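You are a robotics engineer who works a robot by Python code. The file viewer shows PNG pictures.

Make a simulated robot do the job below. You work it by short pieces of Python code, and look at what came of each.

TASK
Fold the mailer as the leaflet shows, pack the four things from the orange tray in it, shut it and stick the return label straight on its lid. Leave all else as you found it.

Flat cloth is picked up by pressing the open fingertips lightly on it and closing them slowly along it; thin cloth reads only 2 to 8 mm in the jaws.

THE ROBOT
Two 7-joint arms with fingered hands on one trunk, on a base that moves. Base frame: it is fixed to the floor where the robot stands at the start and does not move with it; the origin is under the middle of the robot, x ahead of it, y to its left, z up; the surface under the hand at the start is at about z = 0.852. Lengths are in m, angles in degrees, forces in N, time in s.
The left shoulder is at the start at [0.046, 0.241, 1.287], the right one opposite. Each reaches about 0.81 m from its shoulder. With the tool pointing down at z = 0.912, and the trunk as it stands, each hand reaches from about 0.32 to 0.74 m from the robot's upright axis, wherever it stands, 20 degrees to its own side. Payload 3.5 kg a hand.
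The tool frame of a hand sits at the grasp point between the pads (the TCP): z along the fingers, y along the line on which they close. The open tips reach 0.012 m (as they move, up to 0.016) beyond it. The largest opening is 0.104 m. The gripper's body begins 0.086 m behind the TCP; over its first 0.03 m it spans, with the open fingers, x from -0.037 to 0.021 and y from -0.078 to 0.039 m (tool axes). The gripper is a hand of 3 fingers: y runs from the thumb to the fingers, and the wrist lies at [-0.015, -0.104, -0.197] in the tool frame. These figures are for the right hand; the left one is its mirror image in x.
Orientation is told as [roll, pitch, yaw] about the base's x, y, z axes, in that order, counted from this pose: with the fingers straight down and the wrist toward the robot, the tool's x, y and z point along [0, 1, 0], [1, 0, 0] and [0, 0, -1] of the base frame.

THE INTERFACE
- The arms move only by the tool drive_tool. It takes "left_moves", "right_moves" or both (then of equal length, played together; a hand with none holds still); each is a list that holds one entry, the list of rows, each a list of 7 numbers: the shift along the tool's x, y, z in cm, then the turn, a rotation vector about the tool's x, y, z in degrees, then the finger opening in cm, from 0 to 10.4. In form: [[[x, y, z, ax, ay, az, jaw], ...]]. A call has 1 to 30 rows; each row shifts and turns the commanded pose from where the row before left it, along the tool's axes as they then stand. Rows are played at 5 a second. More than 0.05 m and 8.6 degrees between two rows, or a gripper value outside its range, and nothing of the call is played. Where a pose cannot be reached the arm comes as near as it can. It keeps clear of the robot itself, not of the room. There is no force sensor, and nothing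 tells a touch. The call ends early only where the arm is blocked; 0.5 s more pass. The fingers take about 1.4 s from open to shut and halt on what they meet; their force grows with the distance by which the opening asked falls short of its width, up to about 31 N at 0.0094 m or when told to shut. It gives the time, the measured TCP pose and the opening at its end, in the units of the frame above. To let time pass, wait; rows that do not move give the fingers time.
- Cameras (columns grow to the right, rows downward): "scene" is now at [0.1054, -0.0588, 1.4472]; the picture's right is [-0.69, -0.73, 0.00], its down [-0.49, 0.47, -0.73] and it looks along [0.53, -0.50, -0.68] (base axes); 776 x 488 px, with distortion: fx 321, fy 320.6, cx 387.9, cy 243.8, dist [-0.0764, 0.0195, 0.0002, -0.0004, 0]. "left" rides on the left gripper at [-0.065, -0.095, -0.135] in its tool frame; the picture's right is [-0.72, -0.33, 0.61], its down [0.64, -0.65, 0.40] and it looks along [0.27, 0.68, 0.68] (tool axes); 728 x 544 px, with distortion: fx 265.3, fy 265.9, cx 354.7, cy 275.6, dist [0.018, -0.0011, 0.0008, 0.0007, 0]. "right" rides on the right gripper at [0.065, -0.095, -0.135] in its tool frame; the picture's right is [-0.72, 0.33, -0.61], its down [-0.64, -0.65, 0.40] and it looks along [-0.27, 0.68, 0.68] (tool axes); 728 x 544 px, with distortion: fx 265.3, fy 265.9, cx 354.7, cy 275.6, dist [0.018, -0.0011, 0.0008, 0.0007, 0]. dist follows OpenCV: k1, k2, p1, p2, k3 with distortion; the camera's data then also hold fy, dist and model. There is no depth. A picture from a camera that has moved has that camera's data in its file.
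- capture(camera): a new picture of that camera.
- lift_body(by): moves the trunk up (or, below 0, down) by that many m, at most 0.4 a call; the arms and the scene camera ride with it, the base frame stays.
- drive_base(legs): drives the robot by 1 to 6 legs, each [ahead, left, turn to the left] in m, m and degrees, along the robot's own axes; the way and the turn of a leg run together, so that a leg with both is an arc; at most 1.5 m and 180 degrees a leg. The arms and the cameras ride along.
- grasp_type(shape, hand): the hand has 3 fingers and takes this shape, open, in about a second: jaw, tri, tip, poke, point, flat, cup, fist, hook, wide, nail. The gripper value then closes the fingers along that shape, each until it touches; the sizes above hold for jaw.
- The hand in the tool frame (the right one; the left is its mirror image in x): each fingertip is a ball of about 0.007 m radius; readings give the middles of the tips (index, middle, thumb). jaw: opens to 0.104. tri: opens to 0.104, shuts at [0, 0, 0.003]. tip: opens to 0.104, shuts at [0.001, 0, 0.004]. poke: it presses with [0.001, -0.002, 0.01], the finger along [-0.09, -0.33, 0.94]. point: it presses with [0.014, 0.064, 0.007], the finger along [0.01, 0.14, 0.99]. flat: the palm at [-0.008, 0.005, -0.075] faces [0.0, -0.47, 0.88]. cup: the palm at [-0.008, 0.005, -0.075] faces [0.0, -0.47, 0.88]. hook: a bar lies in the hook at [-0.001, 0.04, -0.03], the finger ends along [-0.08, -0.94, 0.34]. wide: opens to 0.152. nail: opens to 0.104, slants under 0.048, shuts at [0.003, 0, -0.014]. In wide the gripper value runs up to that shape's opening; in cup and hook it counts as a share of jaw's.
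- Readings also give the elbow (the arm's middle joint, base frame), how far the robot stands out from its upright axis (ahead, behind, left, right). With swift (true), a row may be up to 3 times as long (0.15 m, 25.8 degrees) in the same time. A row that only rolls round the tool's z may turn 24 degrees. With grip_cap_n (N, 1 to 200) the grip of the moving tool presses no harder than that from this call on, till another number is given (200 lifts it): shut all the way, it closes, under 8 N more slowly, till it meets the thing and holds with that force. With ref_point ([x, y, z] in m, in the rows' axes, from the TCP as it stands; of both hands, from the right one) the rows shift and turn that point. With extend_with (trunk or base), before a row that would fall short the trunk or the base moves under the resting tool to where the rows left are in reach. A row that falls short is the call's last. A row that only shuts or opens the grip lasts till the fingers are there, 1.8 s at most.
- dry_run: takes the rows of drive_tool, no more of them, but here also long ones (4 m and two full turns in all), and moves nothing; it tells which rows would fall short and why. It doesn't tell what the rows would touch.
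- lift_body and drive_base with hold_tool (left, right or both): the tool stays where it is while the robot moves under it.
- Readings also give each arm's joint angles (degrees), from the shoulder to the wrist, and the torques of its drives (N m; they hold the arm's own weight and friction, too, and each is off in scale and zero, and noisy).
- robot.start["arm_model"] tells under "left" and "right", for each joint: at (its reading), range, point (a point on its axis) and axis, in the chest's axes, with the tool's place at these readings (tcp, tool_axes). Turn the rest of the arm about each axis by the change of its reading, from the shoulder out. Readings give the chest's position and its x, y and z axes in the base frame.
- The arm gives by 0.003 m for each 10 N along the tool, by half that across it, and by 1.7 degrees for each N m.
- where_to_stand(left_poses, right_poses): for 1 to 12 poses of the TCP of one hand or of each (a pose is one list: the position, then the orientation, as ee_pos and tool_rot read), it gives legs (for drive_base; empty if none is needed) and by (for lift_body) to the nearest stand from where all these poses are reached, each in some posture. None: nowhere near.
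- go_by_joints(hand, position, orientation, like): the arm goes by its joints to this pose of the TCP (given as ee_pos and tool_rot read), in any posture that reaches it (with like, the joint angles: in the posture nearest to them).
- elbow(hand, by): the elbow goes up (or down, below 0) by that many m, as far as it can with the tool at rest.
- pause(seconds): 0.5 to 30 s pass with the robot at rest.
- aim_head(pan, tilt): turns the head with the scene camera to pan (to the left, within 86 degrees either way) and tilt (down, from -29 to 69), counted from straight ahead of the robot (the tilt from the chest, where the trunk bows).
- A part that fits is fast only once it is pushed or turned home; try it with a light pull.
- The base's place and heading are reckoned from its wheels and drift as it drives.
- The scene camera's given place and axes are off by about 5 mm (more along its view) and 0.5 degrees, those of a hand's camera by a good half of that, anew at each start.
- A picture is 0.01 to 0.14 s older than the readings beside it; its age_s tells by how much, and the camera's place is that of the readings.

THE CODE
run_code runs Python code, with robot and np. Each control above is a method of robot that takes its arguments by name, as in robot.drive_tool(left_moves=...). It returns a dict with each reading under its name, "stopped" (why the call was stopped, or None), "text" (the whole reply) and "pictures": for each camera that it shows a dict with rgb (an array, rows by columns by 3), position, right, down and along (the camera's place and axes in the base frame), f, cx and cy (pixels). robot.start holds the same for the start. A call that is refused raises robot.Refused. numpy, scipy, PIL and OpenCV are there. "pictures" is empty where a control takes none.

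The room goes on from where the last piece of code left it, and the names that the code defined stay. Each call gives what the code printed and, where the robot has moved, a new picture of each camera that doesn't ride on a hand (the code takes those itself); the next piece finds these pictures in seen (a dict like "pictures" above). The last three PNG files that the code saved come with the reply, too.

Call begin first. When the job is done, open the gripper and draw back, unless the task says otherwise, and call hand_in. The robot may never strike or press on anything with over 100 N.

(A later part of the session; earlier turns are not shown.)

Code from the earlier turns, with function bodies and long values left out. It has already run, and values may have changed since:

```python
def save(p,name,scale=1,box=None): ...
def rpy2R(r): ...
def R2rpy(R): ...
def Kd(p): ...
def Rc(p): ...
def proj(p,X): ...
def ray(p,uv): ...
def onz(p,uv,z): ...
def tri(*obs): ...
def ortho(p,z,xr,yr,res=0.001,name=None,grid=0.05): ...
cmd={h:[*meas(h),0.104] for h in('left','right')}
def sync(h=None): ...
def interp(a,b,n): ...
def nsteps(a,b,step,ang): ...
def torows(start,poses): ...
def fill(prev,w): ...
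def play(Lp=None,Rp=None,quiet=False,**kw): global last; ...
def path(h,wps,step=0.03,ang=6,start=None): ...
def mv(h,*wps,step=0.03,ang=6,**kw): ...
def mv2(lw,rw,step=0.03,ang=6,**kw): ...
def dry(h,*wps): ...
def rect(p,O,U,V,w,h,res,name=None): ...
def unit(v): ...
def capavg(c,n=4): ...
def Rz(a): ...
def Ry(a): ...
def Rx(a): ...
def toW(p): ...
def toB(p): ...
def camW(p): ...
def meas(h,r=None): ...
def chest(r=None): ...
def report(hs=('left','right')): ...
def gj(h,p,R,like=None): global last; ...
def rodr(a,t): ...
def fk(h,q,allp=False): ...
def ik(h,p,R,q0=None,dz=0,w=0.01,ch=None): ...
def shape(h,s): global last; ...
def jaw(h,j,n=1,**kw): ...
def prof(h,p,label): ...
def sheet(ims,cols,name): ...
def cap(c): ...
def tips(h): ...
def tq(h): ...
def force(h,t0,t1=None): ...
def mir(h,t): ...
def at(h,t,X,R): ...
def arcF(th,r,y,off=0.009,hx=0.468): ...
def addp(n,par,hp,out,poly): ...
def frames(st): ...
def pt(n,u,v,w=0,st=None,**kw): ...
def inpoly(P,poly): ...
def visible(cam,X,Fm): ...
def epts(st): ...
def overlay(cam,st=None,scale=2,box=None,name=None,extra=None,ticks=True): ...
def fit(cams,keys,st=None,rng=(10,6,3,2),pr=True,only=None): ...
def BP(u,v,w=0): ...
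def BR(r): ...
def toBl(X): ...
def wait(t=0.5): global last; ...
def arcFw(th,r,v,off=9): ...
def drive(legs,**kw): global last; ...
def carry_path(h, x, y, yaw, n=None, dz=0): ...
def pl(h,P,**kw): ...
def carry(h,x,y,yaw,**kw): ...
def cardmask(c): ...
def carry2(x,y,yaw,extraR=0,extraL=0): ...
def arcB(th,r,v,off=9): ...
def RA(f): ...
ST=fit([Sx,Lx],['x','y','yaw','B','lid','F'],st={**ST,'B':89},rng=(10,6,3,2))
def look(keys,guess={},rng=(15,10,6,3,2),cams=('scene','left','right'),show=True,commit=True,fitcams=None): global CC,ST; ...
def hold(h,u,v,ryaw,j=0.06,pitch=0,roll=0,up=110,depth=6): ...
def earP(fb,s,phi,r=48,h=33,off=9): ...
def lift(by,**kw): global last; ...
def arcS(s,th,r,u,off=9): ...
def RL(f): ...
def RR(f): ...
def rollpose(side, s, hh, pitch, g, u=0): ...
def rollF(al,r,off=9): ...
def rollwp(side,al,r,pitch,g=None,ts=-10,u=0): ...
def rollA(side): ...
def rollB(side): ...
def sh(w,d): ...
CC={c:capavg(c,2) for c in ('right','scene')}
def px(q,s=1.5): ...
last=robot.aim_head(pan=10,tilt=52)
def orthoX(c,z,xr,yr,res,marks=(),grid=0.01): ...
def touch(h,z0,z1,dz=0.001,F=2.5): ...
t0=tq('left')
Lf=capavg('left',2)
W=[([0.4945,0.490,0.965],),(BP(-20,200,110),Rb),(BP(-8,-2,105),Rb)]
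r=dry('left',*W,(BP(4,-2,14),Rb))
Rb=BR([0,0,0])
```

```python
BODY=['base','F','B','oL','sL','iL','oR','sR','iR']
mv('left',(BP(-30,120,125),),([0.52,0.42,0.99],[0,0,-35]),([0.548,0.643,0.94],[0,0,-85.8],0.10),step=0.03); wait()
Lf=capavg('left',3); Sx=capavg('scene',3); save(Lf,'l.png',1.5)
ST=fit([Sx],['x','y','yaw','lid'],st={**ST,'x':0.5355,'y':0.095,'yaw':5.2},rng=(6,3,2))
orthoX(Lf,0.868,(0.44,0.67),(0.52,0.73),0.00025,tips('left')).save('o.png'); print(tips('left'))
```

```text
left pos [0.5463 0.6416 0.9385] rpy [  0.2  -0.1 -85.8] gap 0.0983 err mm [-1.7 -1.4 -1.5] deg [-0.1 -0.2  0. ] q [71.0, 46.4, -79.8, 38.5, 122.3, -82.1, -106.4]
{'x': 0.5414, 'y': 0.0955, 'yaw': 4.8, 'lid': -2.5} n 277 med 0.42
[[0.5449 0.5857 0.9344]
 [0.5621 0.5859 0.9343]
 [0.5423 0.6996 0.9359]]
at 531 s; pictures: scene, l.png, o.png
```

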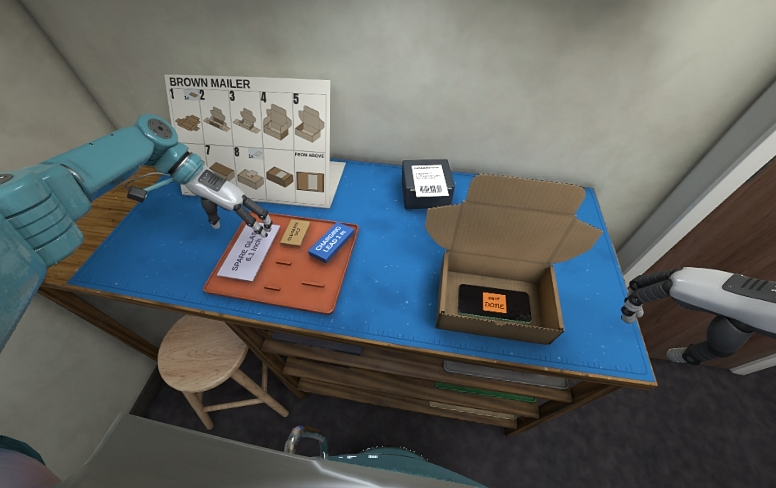

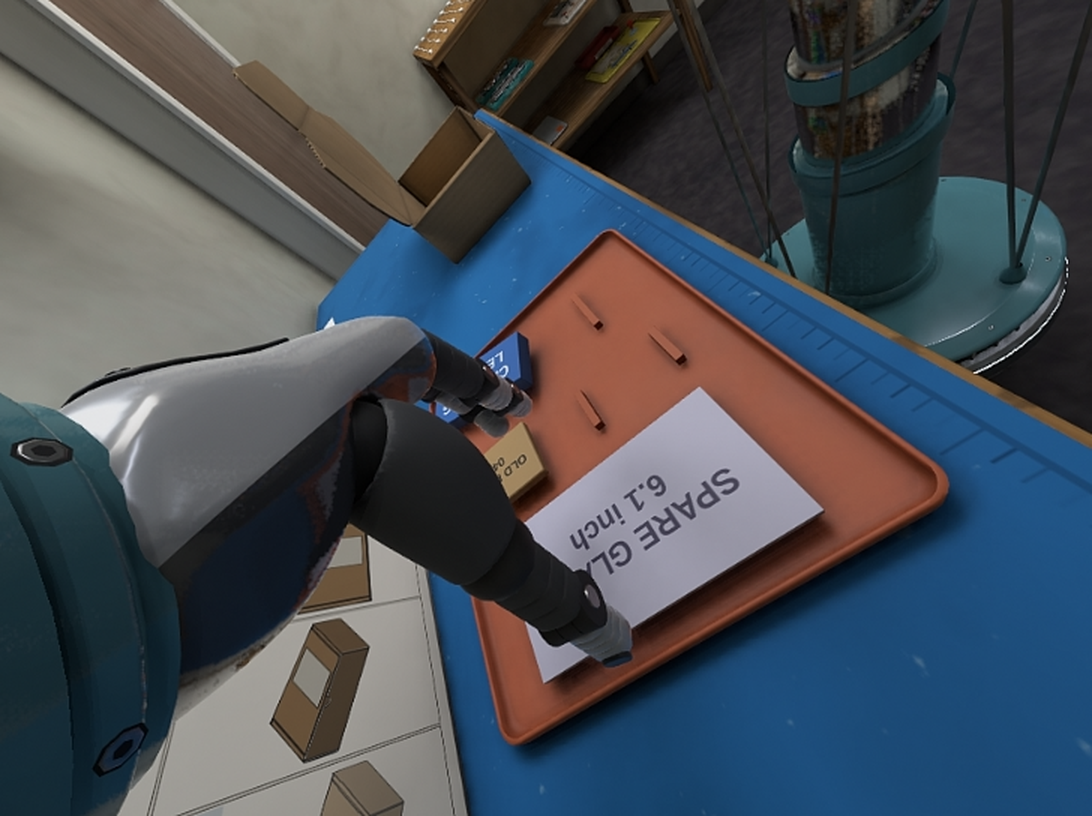

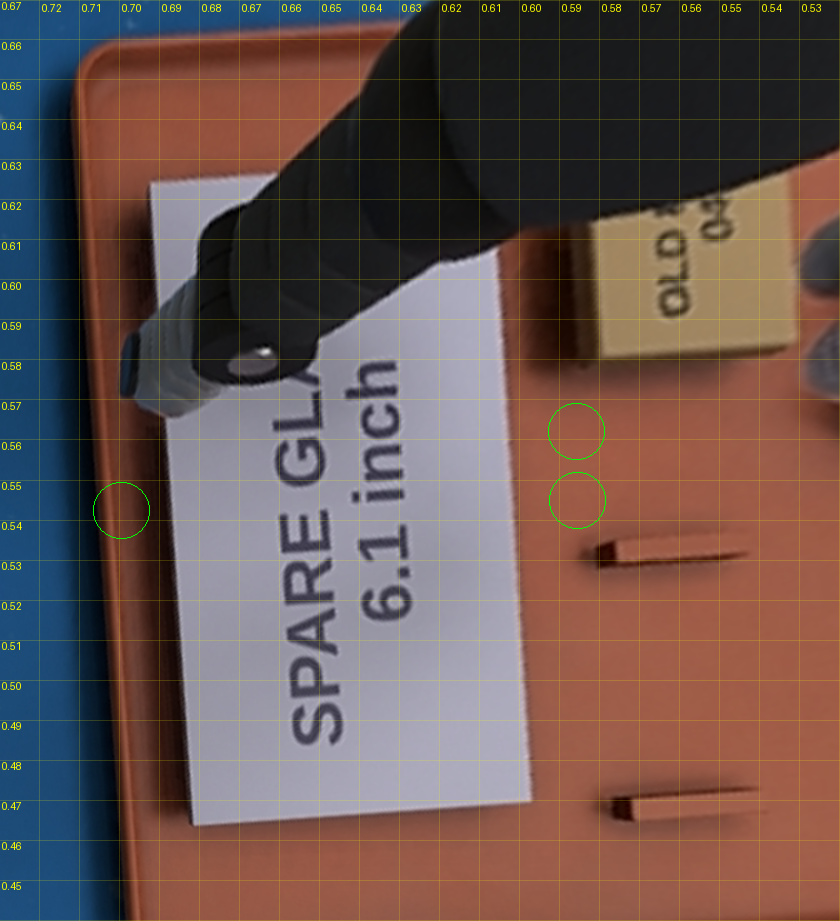

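```python
Rg=[0,0,-86.2]
mv('left',([0.548,0.6425,0.895],Rg,0.096),quiet=True); wait(); t0=tq('left')
mv('left',([0.548,0.6425,0.8785],),step=0.004,quiet=True); wait(); print(tips('left'),force('left',t0))
mv('left',([0.548,0.638,0.8755],Rg,0.093),([0.548,0.634,0.873],Rg,0.090),step=0.0012,quiet=True); wait(); print(tips('left'),force('left',t0))
mv('left',([0.548,0.635,0.8695],),step=0.0015,quiet=True); wait(); print(tips('left'),force('left',t0))
Lf=capavg('left',2)
orthoX(Lf,0.868,(0.44,0.67),(0.52,0.73),0.00025,tips('left')).save('o.png')
```

```text
STOP None ['left hand out of reach, approached as far as the arm can: row 2 (row 2: the arm is stretched; short by 0.005 m and 0.0 degrees)', "left joints allow a turn about the tool's z of: [0.0, -60.0]"]
left pos [0.547  0.6421 0.8906] rpy [  0.1  -0.1 -86. ] gap 0.0946 err mm [-1.  -0.4 12.1] deg [-0.1 -0.1  0.2] q [68.2, 34.0, -78.1, 14.3, 121.8, -85.4, -119.6]
Traceback (most recent call last):
  File "code79", line 4, in <module>
    mv('left',([0.548,0.6425,0.8785],),step=0.004,quiet=True); wait(); print(tips('left'),force('left',t0))
    ~~^^^^^^^^^^^^^^^^^^^^^^^^^^^^^^^^^^^^^^^^^^^^^^^^^^^^^^^
  File "code6", line 43, in mv
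    return play(p,None,**kw) if h=='left' else play(None,p,**kw)
           ~~~~^^^^^^^^^^^^^
  File "code6", line 33, in play
    raise RuntimeError('stopped')
RuntimeError: stopped
at 533 s; pictures: scene
```

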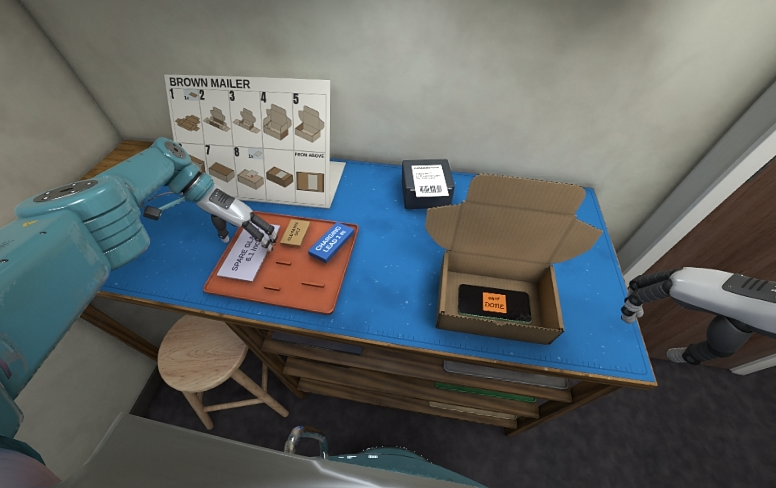

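```python
mv('left',([0.548,0.6425,0.93],Rg,0.096),quiet=True)
lift(-0.07,hold_tool='both')
mv('left',([0.548,0.6425,0.905],Rg,0.096)); wait(); t0=tq('left')
dry('left',([0.548,0.635,0.868],))
Lf=capavg('left',2)
orthoX(Lf,0.868,(0.44,0.67),(0.52,0.73),0.00025,tips('left')).save('o.png')
```

```text
None [0.0993 0.2051 1.2928] [ 0.9952  0.0704 -0.068 ] [-0.386, 0.368]
left pos [0.5489 0.6407 0.9044] rpy [ -0.1  -0.  -86.2] gap 0.0946 err mm [ 0.9 -1.8 -0.6] deg [-0.   0.1  0. ] q [69.3, 41.2, -79.9, 28.8, 122.8, -82.8, -112.3]
every row is in reach
left fingertips at the last pose, as now bent (base frame): [[0.506, -0.099, 0.864], [0.521, -0.107, 0.864], [0.559, -0.002, 0.865]]
at 536 s; pictures: scene, o.png
```

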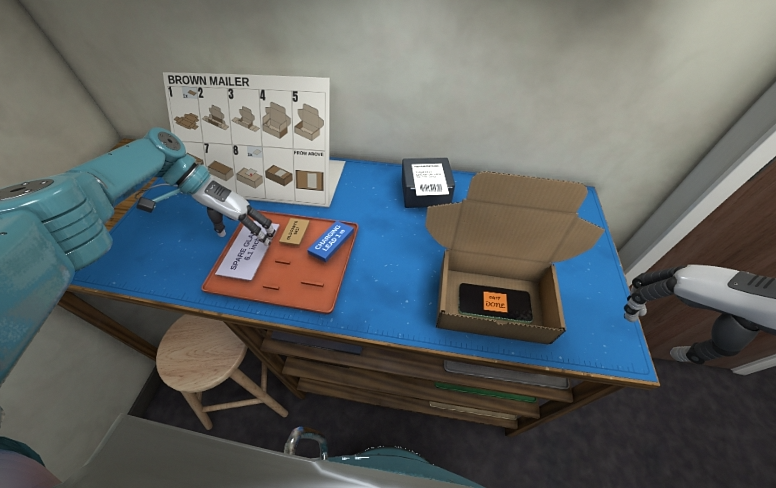

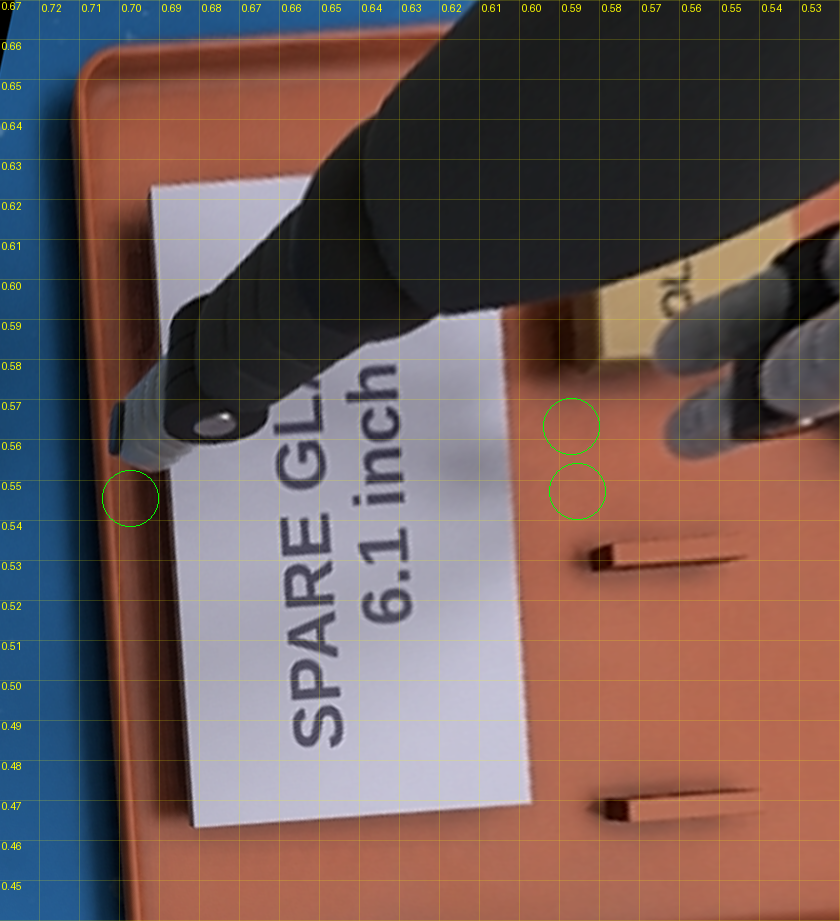

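```python
lift(-0.06,hold_tool='left'); print(last['text'])
```

```text
None [0.1139 0.2077 1.232 ] [ 0.9918  0.0702 -0.1072] [-0.326, 0.428]
time_s: 537.6
left_ee_pos: [0.5382, -0.0445, 0.9044]
left_tool_rot: [0.0, 0.1, -115.3]
left_finger_gap: 0.0946
left_shape: jaw
left_fingertips: [[-0.0052, 0.0552, 0.0041], [0.0111, 0.0546, 0.0042], [0.0005, -0.0566, 0.0027]]
left_joint angles: [76.2, 53.7, -80.6, 51.5, 122.3, -81.6, -99.9]
left_joint torques: [12.23, 2.41, 4.53, 0.82, 0.6, -0.31, -0.11]
left_elbow: [0.3322, 0.1188, 1.1658]
right_ee_pos: [0.0855, -0.5938, 1.0113]
right_tool_rot: [1.1, 1.5, 14.6]
right_finger_gap: 0.0451
right_shape: jaw
right_fingertips: [[0.0071, 0.0297, 0.0041], [-0.0106, 0.0291, 0.0041], [0.0001, -0.0317, 0.0037]]
right_joint angles: [11.7, 30.1, 23.2, 144.0, -112.4, 115.2, 172.4]
right_joint torques: [6.79, 3.13, 2.85, 2.23, 0.11, -0.54, 0.0]
right_elbow: [-0.1584, -0.6071, 0.9811]
trunk travel left (down, up): [-0.326, 0.428]
robot x, y, heading: [-0.0898, -0.2019, -24.9]
stands out: [0.56, 0.24, 0.562, 0.471]
chest position: [-0.0519, -0.2145, 1.232]
chest axes: [[0.9007, -0.421, -0.1072], [0.4234, 0.9059, 0.0], [0.0971, -0.0454, 0.9942]]
head pan, tilt: [10.0, 51.9]
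at 538 s; pictures: scene
```

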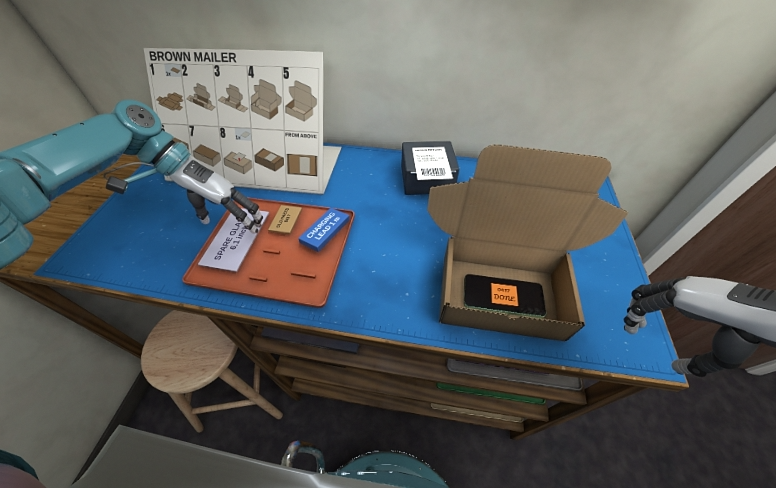

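```python
W=[([0.46,-0.15,1.02],),([0.42,-0.36,1.06],[0,0,30])]
r=dry('right',*W)
if 'every row' in r['text']:
    mv('right',*W)
    q=ik('right',[0.42,-0.36,1.06],[0,0,30]); print(q)
    gj('right',[0.42,-0.36,1.06],[0,0,30],like=q[0])
report()
```

```text
every row is in reach
right fingertips at the last pose, as now bent (base frame): [[-0.03, -0.852, 1.056], [-0.03, -0.869, 1.056], [-0.091, -0.859, 1.057]]
right pos [ 0.4203 -0.3601  1.0615] rpy [ 0.5 -0.1 30.3] gap 0.0451 err mm [ 0.3 -0.1  1.5] deg [0.5 0.2 0.3] q [-13.9, 59.7, 63.0, 94.0, -92.1, 101.9, 138.1]
(array([-30.,  63.,  69.,  94.,  95., -93., -42.]), np.float64(0.0), np.float64(0.0), array([ 0.11, -0.31,  1.13]))
None
right pos [ 0.4198 -0.3597  1.0587] rpy [ 0.2 -0.1 30. ] gap 0.0451 err mm [-0.2  0.3 -1.3] deg [0.2 0.  0. ] q [-25.0, 61.9, 66.7, 94.6, 92.9, -95.1, -41.7]
left pos [0.5466 0.6429 0.9044] rpy [ -0.    0.1 -86.2] gap 0.0946 err mm [-0.2 -0.3  0. ] deg [0. 0. 0.] q [76.1, 53.6, -80.6, 51.4, 122.3, -81.6, -99.9]
right pos [ 0.4198 -0.3597  1.0587] rpy [ 0.2 -0.1 30. ] gap 0.0451 err mm [-0.2  0.3 -1.3] deg [0.2 0.  0. ] q [-25.0, 61.9, 66.7, 94.6, 92.9, -95.1, -41.7]
at 548 s; pictures: scene
```

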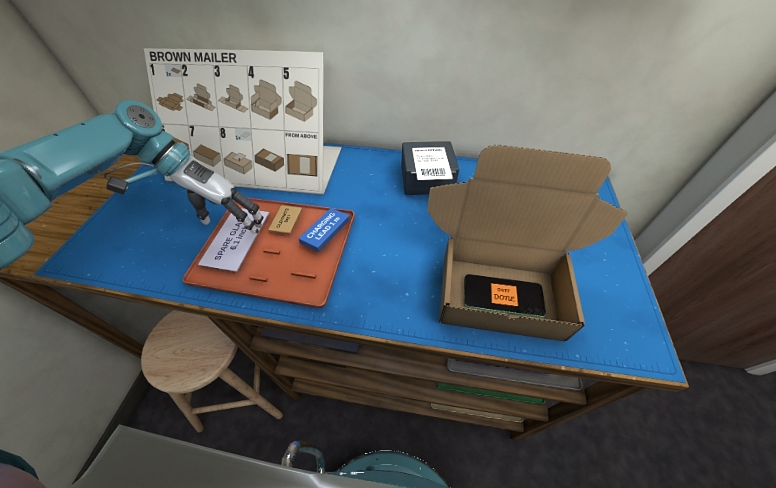

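```python
def settle(h,tol=0.0007,n=2):
    # re-aim so that the measured pose meets the wanted one (free air only)
    tgt=cmd[h][0].copy()
    for _ in range(n):
        wait(); e=tgt-meas(h)[0]
        if np.linalg.norm(e)<tol: break
        mv(h,(tgt+e,),quiet=True); cmd[h][0]=tgt.copy()
mv('left',([0.547,0.6415,0.892],Rg,0.096),quiet=True); wait(); t0=tq('left'); report(['left'])
mv('left',([0.547,0.6415,0.8785],),step=0.004,quiet=True); wait(); print(tips('left'),force('left',t0))
mv('left',([0.547,0.637,0.8755],Rg,0.093),([0.547,0.633,0.873],Rg,0.090),step=0.0012,quiet=True); wait(); print(tips('left'),force('left',t0))
mv('left',([0.547,0.634,0.8695],),step=0.0015,quiet=True); wait(); print(tips('left'),force('left',t0))
Lf=capavg('left',2)
orthoX(Lf,0.868,(0.44,0.67),(0.52,0.73),0.00025,tips('left')).save('o.png')
```

```text
left pos [0.5469 0.6418 0.8934] rpy [ -0.1   0.1 -86.2] gap 0.0946 err mm [-0.1  0.3  1.4] deg [0.1 0.1 0. ] q [74.7, 52.6, -80.4, 50.0, 122.3, -80.9, -101.1]
[[0.5471 0.5848 0.875 ]
 [0.5633 0.5865 0.8749]
 [0.5453 0.6967 0.8766]] [-0.0521 -0.2561 -0.1681]
[[0.546  0.5802 0.8697]
 [0.5632 0.581  0.8693]
 [0.545  0.6854 0.8708]] [-0.4035  0.7104  1.5256]
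[[0.5467 0.5796 0.8659]
 [0.5639 0.5805 0.8655]
 [0.5458 0.6849 0.8668]] [-0.137   0.2834  0.2257]
at 555 s; pictures: scene, o.png
```

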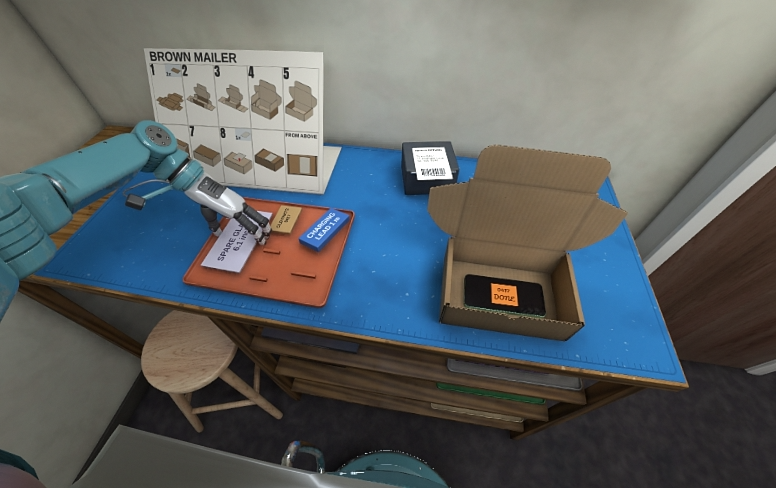

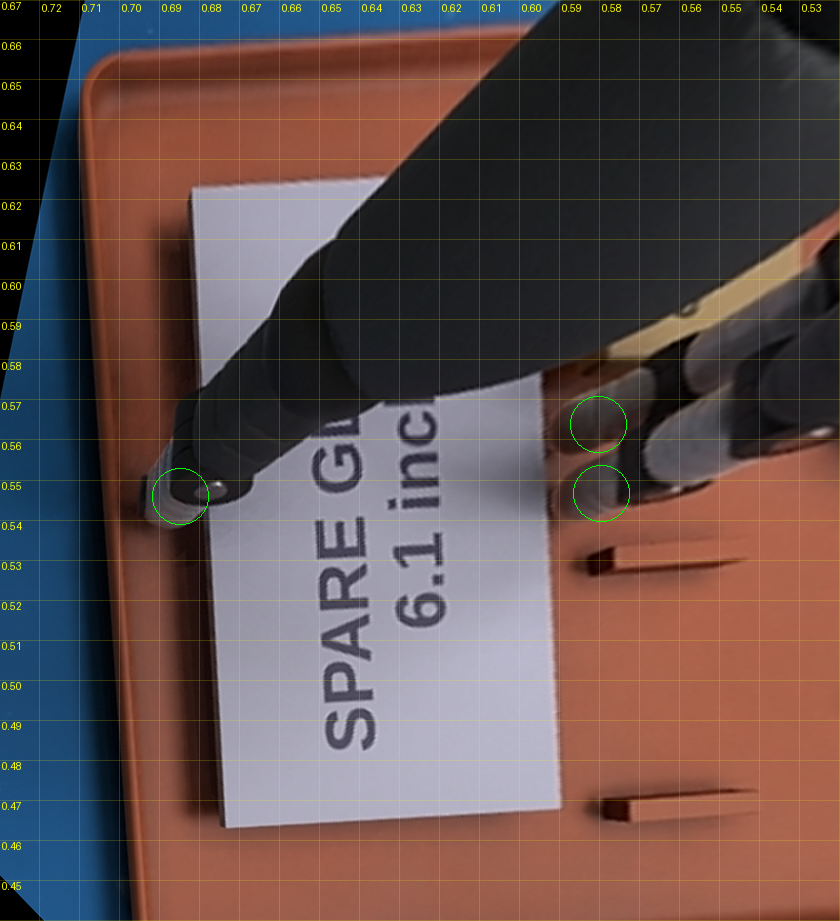

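```python
mv('left',([0.5465,0.6365,0.8688],[0,0,-86.6]),step=0.002,quiet=True)
jaw('left',0.062,grip_cap_n=8,quiet=True); wait(1); print(tips('left'),last['left_finger_gap'],force('left',t0))
mv('left',([0.5465,0.6365,0.878],),step=0.002,quiet=True); wait(); print(tips('left'),last['left_finger_gap'],force('left',t0))
if last['left_finger_gap']>0.072:
    mv('left',([0.5465,0.6365,0.90],),step=0.005,quiet=True); wait(); print(tips('left'),last['left_finger_gap'],force('left',t0))
Lf=capavg('left',2); save(Lf,'l.png',2.6,(280,170,640,520))
```

```text
[[0.5449 0.5898 0.8645]
 [0.5615 0.59   0.8649]
 [0.5448 0.6843 0.8659]] 0.0825 [-0.025   0.0629  0.8919]
[[0.5441 0.5895 0.8731]
 [0.5607 0.5897 0.8735]
 [0.5457 0.6841 0.8737]] 0.0832 [-0.1641  0.2858  0.7598]
[[0.5437 0.5885 0.8969]
 [0.5603 0.5888 0.8973]
 [0.5437 0.6826 0.8986]] 0.0828 [-0.5142  0.2953  0.3575]
at 561 s; pictures: scene, l.png
```

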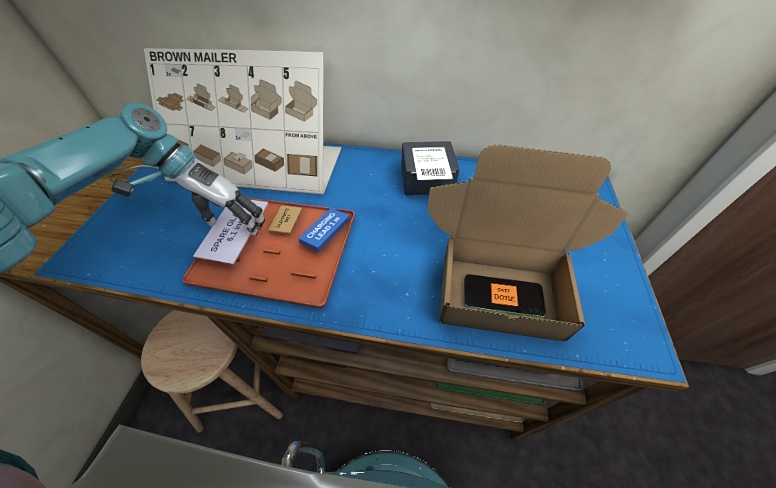

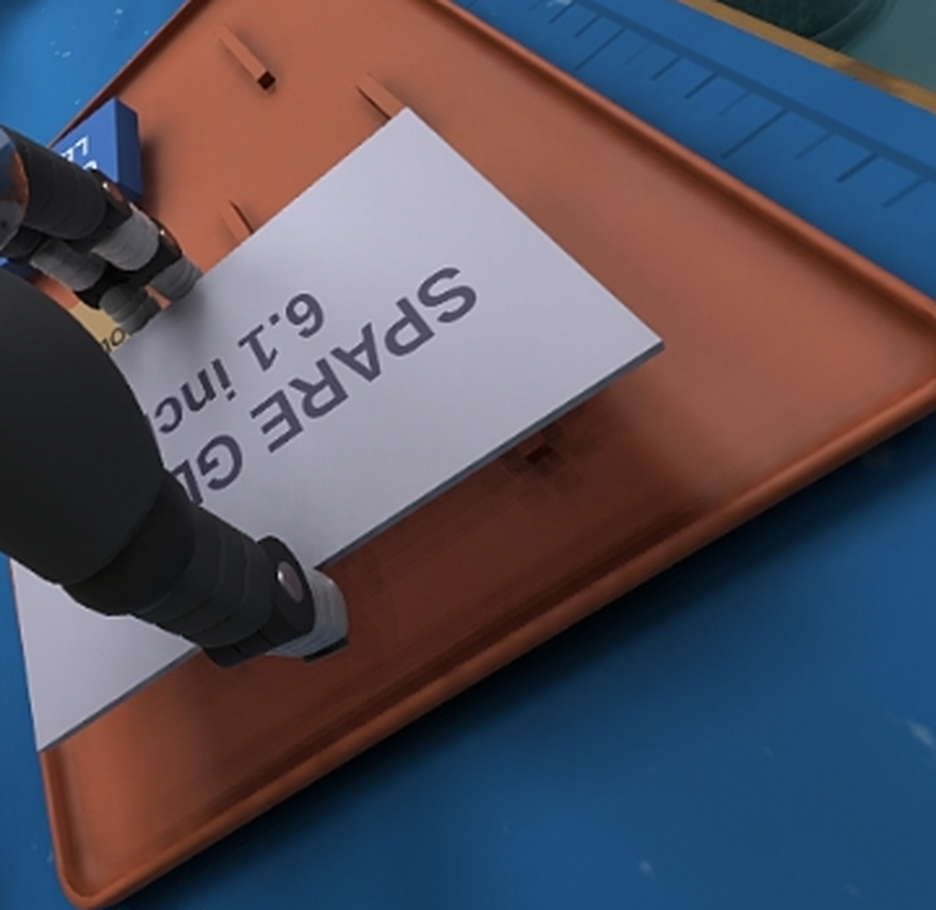

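```python
ST.update(x=0.538,y=0.095,yaw=5.0); Rb=BR([0,0,0])
W=[([0.54,0.63,0.96],),([0.50,0.40,0.965],[0,0,-15]),(BP(-20,200,110),Rb),(BP(-12,0,102),Rb)]
r=dry('left',*W,(BP(0,0,13),Rb)); assert 'every row' in r['text']
mv('left',*W,step=0.02,ang=5); wait()
CC={'left':capavg('left',2)}
ST=fit([CC['left']],['x','y','yaw','lid'],rng=(10,6,3,2)); overlay(CC['left'],scale=None,name='l.png'); print(last['left_finger_gap'])
```

```text
every row is in reach
left fingertips at the last pose, as now bent (base frame): [[0.303, -0.545, 0.863], [0.311, -0.529, 0.863], [0.219, -0.5, 0.864]]
left pos [0.5274 0.0914 0.9554] rpy [ 0.2 -0.3  4.9] gap 0.0819 err mm [ 1.4 -2.5 -1.6] deg [ 0.2 -0.3 -0.1] q [78.2, -12.3, -87.6, 83.3, 34.6, -96.6, 91.8]
{'x': 0.5387, 'y': 0.098, 'yaw': 3.9, 'lid': -0.5} n 193 med 0.51
0.0822
at 570 s; pictures: scene, l.png
```

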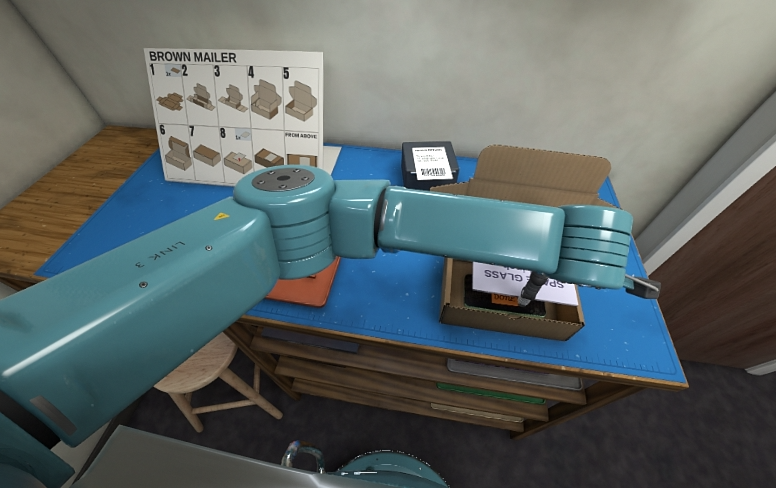

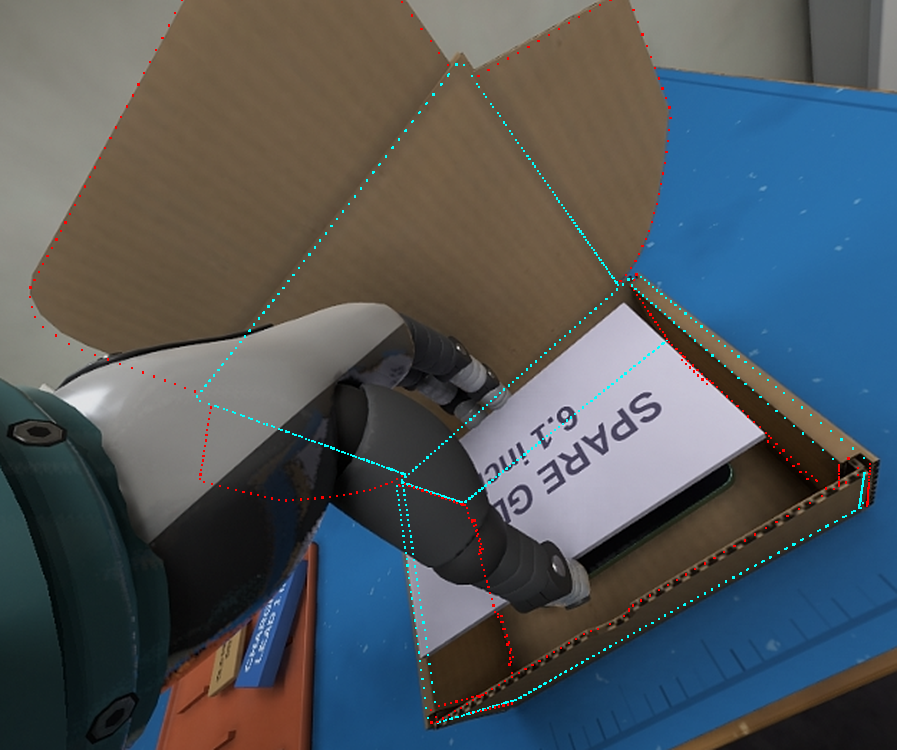

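```python
ST.update(y=0.0965,yaw=4.5); Rb=BR([0,0,0])
mv('left',(BP(-3,2,60),Rb),(BP(-2,2,22),Rb),step=0.012); wait()
touch('left',0.8735,0.866,dz=0.0015,F=2.0)
jaw('left',0.091,quiet=True); wait(); print(toBl(tips('left')))
mv('left',(BP(-3,2,30),),(BP(-8,2,110),),step=0.012,quiet=True); wait()
CC={'left':capavg('left',2)}; overlay(CC['left'],scale=None,name='l.png')
mv('left',(BP(-30,120,125),),([0.52,0.42,0.99],[0,0,-35]),([0.616,0.563,0.93],[0,0,-86],0.062),step=0.03); wait()
Lf=capavg('left',3)
orthoX(Lf,0.871,(0.52,0.69),(0.40,0.62),0.00025,tips('left')).save('o.png'); print(tips('left'))
```

```text
left pos [0.5376 0.0969 0.8763] rpy [ 0.2 -0.1  4.4] gap 0.0822 err mm [ 1.1 -1.4 -0.7] deg [ 0.2 -0.1 -0.1] q [71.8, -11.6, -94.3, 76.5, 29.3, -86.6, 92.9]
0.872 0.8703 [0.8662 0.8669 0.8669] [-0.7  0.3  1.4]
0.8705 0.87 [0.8659 0.8666 0.8666] [-0.5  0.6  1.2]
0.869 0.8691 [0.865  0.8657 0.8657] [-0.9  0.7  2.1]
[[ 50.3447  -6.1051   9.4584]
 [ 51.2695  11.4914  10.5938]
 [-54.3475   1.2755  10.1227]]
left pos [0.616  0.5603 0.9304] rpy [ -0.3   0.  -86.1] gap 0.063 err mm [-0.  -2.7  0.4] deg [-0.   0.3 -0.1] q [80.3, 37.9, -76.7, 40.6, 116.6, -83.4, -92.8]
[[0.6131 0.5218 0.9263]
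 [0.6296 0.524  0.9264]
 [0.6136 0.5992 0.9275]]
at 586 s; pictures: scene, l.png, o.png
```

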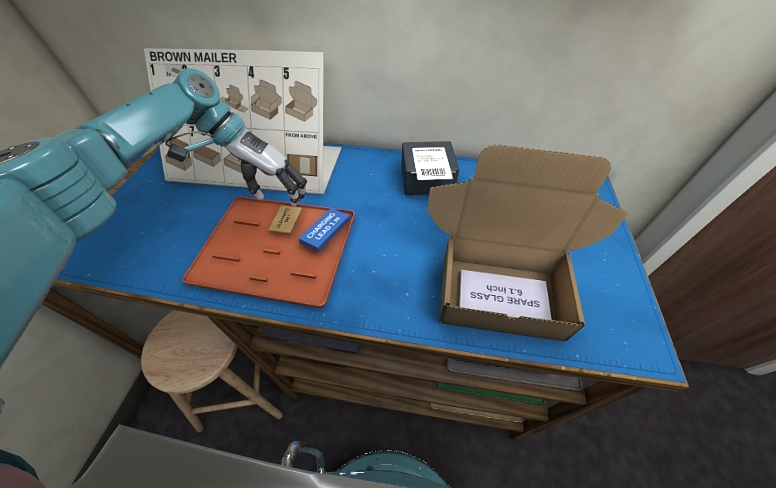

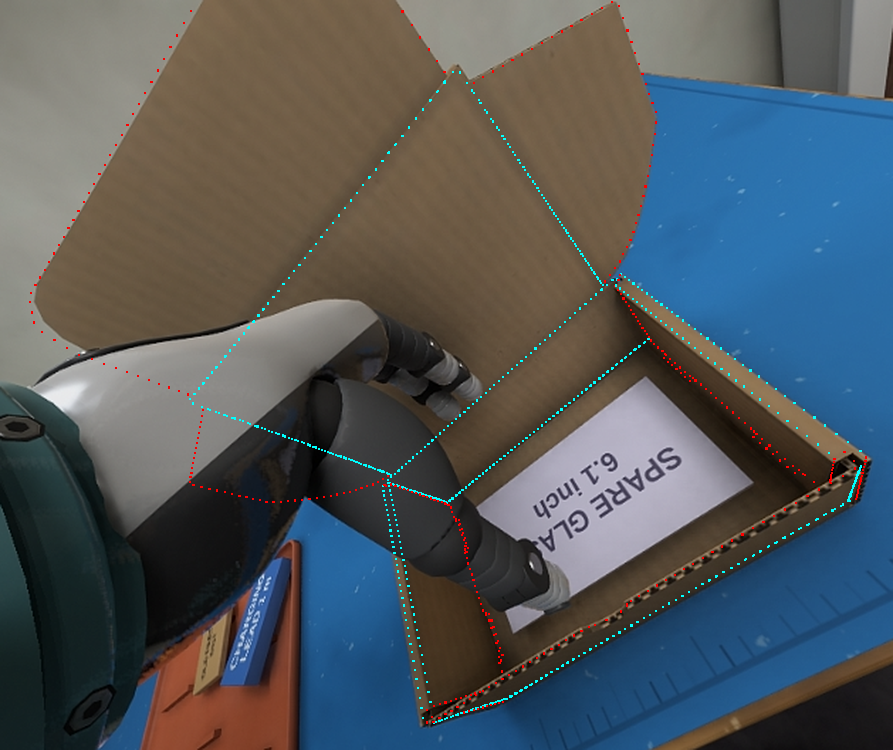

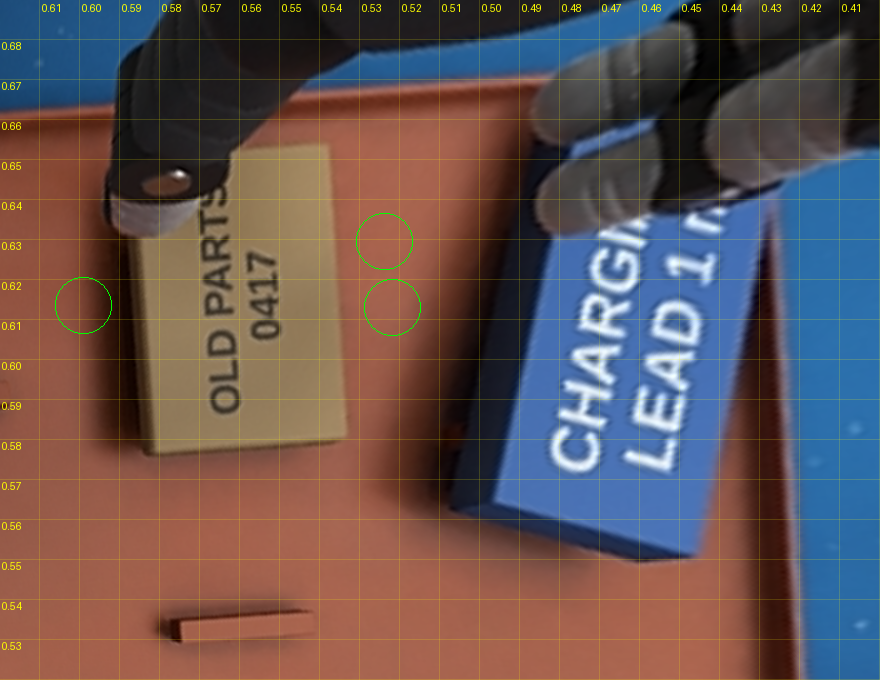

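```python
Rg=[0,0,-86.7]
mv('left',([0.6145,0.5615,0.892],Rg,0.060),quiet=True); wait(); t0=tq('left'); report(['left'])
mv('left',([0.6145,0.5615,0.870],),step=0.004,quiet=True); wait(); print(tips('left'),force('left',t0))
jaw('left',0.028,grip_cap_n=8,quiet=True); wait(1); print(tips('left'),last['left_finger_gap'],force('left',t0))
mv('left',([0.6145,0.5615,0.88],),step=0.003,quiet=True); wait(); print(last['left_finger_gap'])
if last['left_finger_gap']>0.038:
    mv('left',([0.6145,0.5615,0.91],),step=0.006,quiet=True); wait(); print(tips('left'),last['left_finger_gap'],force('left',t0))
Lf=capavg('left',2); save(Lf,'l.png',3,(260,200,560,480))
```

```text
left pos [0.6141 0.5596 0.8924] rpy [ -0.3   0.3 -86.5] gap 0.0604 err mm [-0.4 -1.9  0.4] deg [0.3 0.3 0.2] q [76.7, 34.9, -75.8, 35.3, 115.7, -81.7, -97.5]
[[0.6121 0.5239 0.8643]
 [0.629  0.5245 0.8644]
 [0.6143 0.5989 0.8656]] [-0.0801 -0.6216  0.1299]
[[0.6118 0.5336 0.8649]
 [0.6282 0.5332 0.8638]
 [0.6141 0.5936 0.8657]] 0.044 [ 0.3564 -0.0562  0.4957]
0.044
[[0.611  0.5324 0.9053]
 [0.6274 0.532  0.9042]
 [0.6132 0.5925 0.9061]] 0.044 [-0.3673  0.6393  1.0708]
at 594 s; pictures: scene, l.png
```

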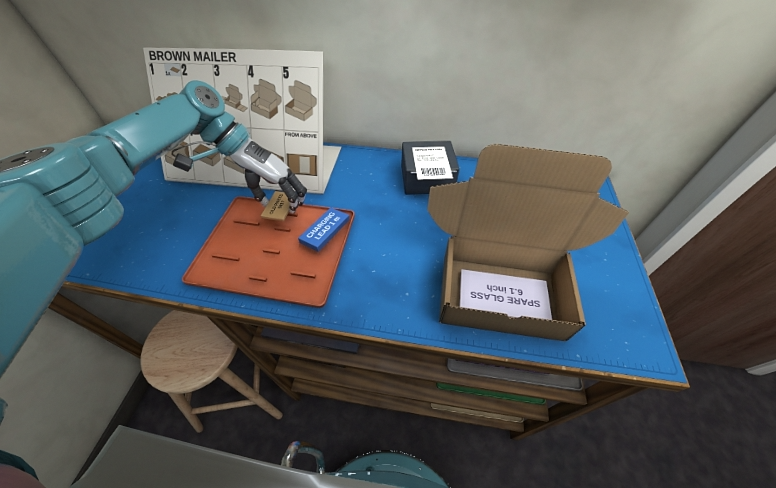

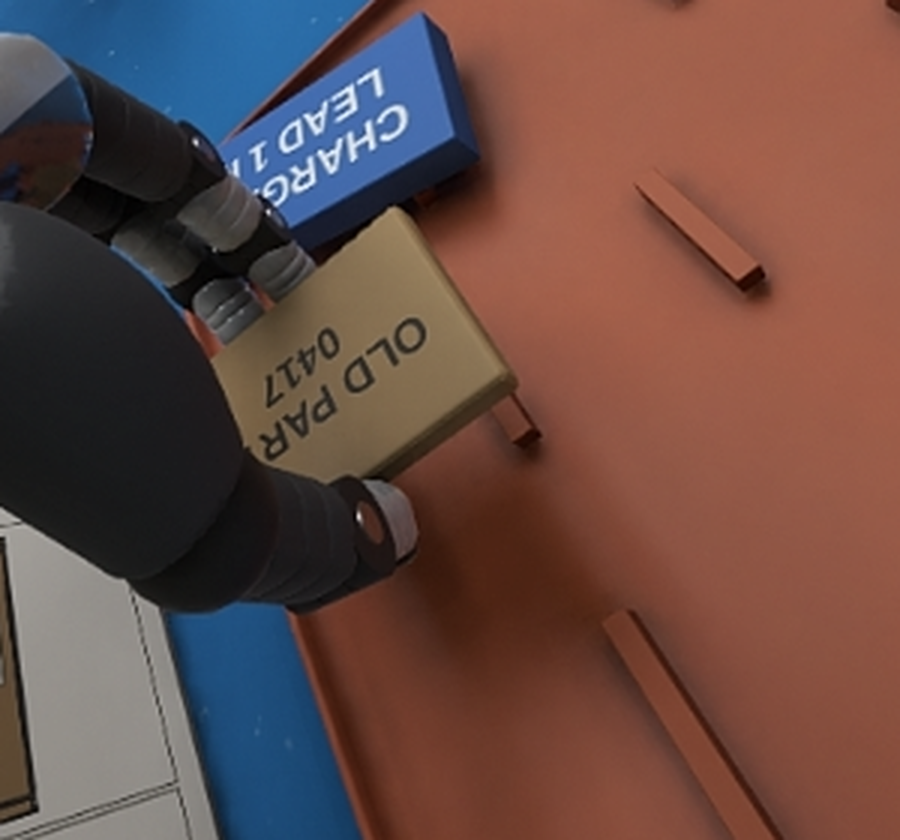

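```python
W=[([0.60,0.55,0.96],),([0.50,0.40,0.965],[0,0,-15]),(BP(-20,200,110),Rb),(BP(0,0,102),Rb)]
r=dry('left',*W,(BP(8,0,27),Rb)); assert 'every row' in r['text']
mv('left',*W,step=0.025,ang=6,quiet=True)
mv('left',(BP(8,0,40),Rb),step=0.015); wait()
touch('left',0.886,0.8812,dz=0.0015,F=2.0)
print(toBl(tips('left')))
jaw('left',0.058,quiet=True); wait()
mv('left',(BP(7,0,45),),(BP(0,0,110),),step=0.012,quiet=True); wait()
CC={'left':capavg('left',2)}; overlay(CC['left'],scale=None,name='l.png')
mv('left',(BP(-30,120,125),),([0.52,0.40,0.99],[0,0,-45]),([0.61,0.466,0.935],[0,0,-105],0.064),step=0.03); wait()
Lf=capavg('left',3); save(Lf,'l2.png',3,(260,200,560,480))
orthoX(Lf,0.877,(0.52,0.69),(0.39,0.56),0.00025,tips('left')).save('o.png'); print(tips('left'))
```

```text
every row is in reach
left fingertips at the last pose, as now bent (base frame): [[0.295, -0.539, 0.876], [0.303, -0.524, 0.876], [0.243, -0.509, 0.877]]
left pos [0.5466 0.0952 0.893 ] rpy [-0.1  0.   4.1] gap 0.0441 err mm [-0.1 -1.9 -2. ] deg [-0.1 -0.  -0.4] q [74.3, -11.9, -93.7, 75.3, 32.0, -85.7, 91.7]
0.8845 0.883 [0.8793 0.8802 0.8807] [-0.   0.6  0.4]
0.883 0.8801 [0.8764 0.8773 0.8778] [ 0.2  0.6 -0. ]
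0.8815 0.8799 [0.8762 0.8769 0.8776] [-0.2  0.6  0.6]
0.88 0.8798 [0.8761 0.8767 0.8775] [-0.5  0.6  3.4]
[[ 36.1282  -5.7592  21.1299]
 [ 36.9162  11.0403  21.7419]
 [-23.0411   0.2579  22.5   ]]
left pos [0.6094 0.4654 0.9345] rpy [  -0.1    0.1 -105.2] gap 0.0626 err mm [-0.6 -0.6 -0.5] deg [ 0.1  0.1 -0.2] q [82.2, 29.7, -80.1, 46.3, 116.3, -86.9, -96.3]
[[0.5932 0.4288 0.9309]
 [0.6106 0.4246 0.9303]
 [0.6201 0.504  0.931 ]]
at 617 s; pictures: scene, l.png, l2.png, o.png
```

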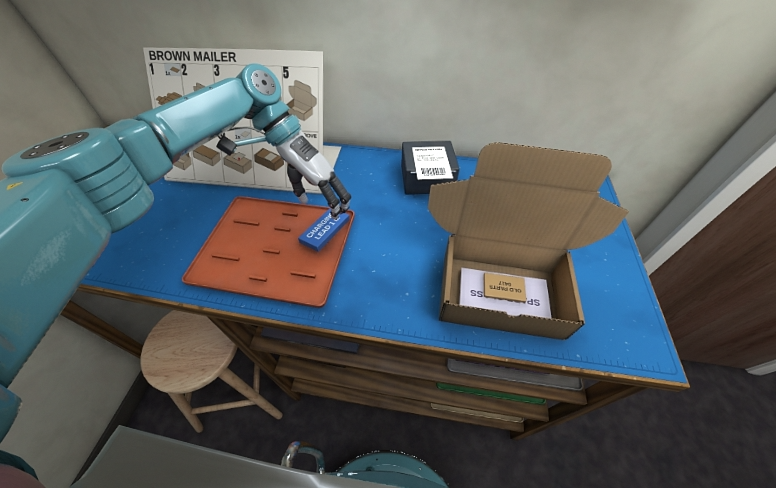

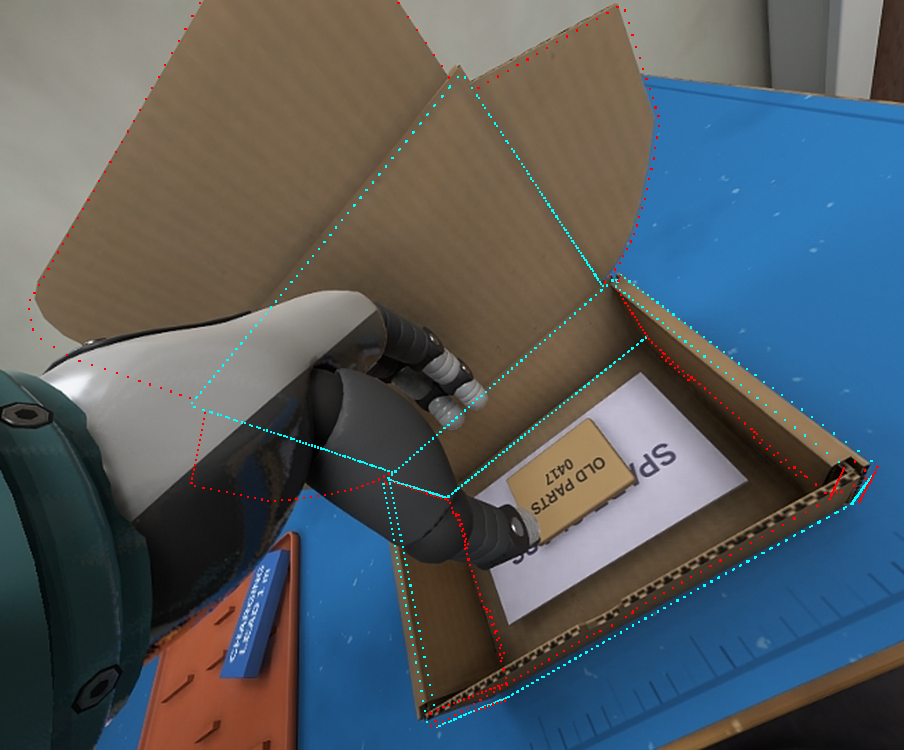

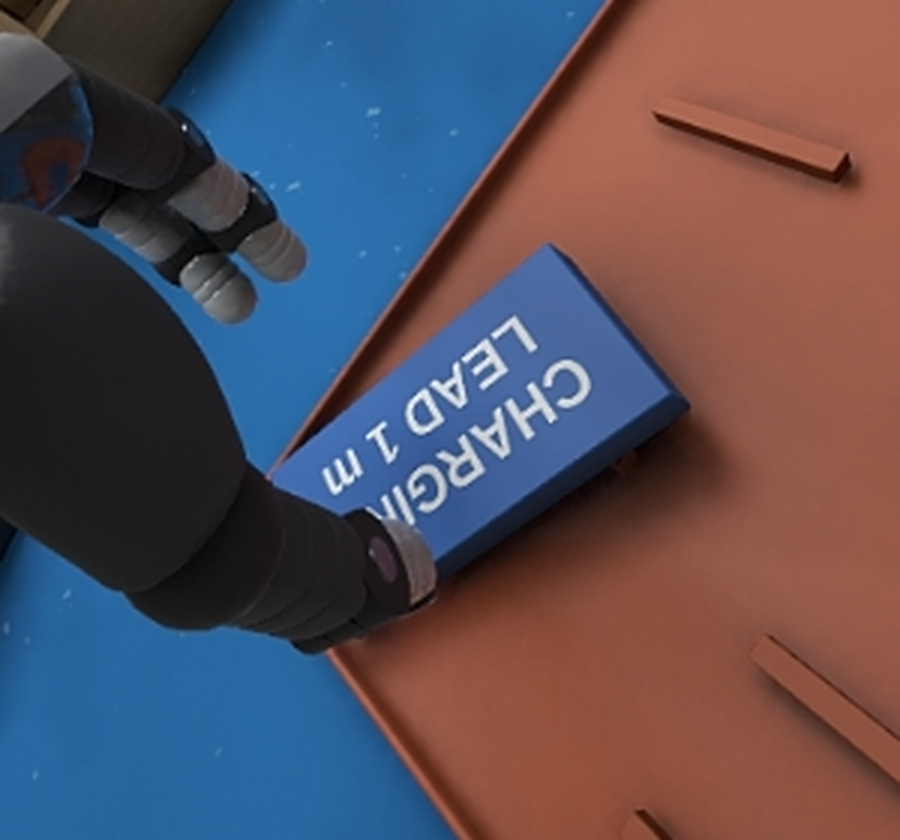

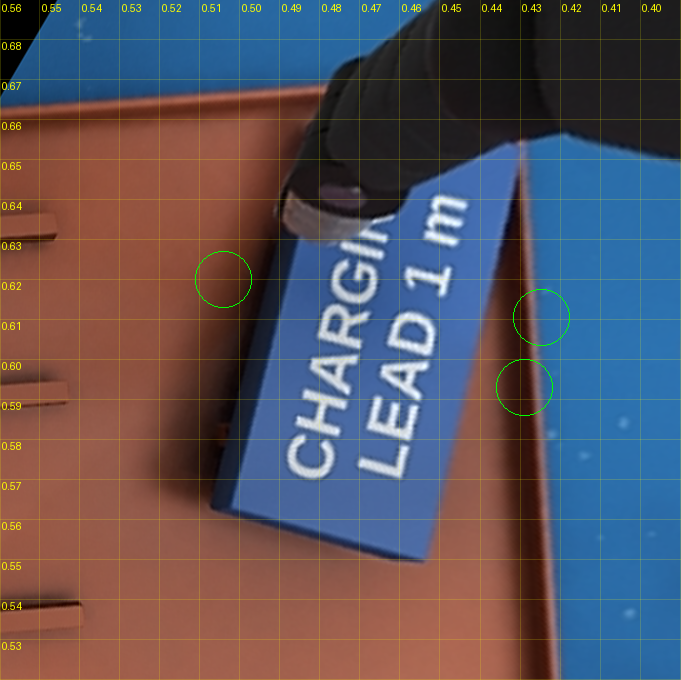

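```python
Rg=Rz(-15.5)@Ry(5)@rpy2R([0,0,-90])
W=[([0.608,0.467,0.895],Rg,0.059),([0.606,0.467,0.873],)]
r=dry('left',*W); assert 'every row' in r['text']
mv('left',W[0],quiet=True); wait(); t0=tq('left'); report(['left'])
mv('left',W[1],step=0.004,quiet=True); wait(); print(tips('left'),force('left',t0))
jaw('left',0.028,grip_cap_n=10,quiet=True); wait(1); print(tips('left'),last['left_finger_gap'],force('left',t0))
mv('left',([0.606,0.467,0.884],),step=0.003,quiet=True); wait(); print(last['left_finger_gap'])
if last['left_finger_gap']>0.038:
    mv('left',([0.606,0.467,0.915],[0,0,-105.5]),step=0.006,quiet=True); wait(); print(tips('left'),last['left_finger_gap'],force('left',t0))
Lf=capavg('left',2); save(Lf,'l.png',3,(260,200,560,480))
```

```text
every row is in reach
left fingertips at the last pose, as now bent (base frame): [[0.472, -0.251, 0.868], [0.484, -0.263, 0.866], [0.531, -0.199, 0.868]]
left pos [0.6081 0.4665 0.8925] rpy [  -5.    -0.1 -105.4] gap 0.0585 err mm [ 0.1 -0.5 -2.5] deg [-0.1  0.   0.1] q [80.1, 19.5, -80.8, 26.2, 114.7, -91.8, -104.4]
[[0.589  0.4321 0.8675]
 [0.6056 0.4285 0.8659]
 [0.6146 0.5025 0.8673]] [ 0.1617 -0.2989  0.2745]
[[0.5919 0.4403 0.8669]
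 [0.6073 0.4351 0.8645]
 [0.6133 0.4962 0.8676]] 0.0435 [ 0.3728 -0.6016  0.3912]
0.0435
[[0.5926 0.4409 0.9088]
 [0.608  0.4354 0.9086]
 [0.614  0.4968 0.9101]] 0.0442 [-0.6901  0.1355 -0.7731]
at 627 s; pictures: scene, l.png
```

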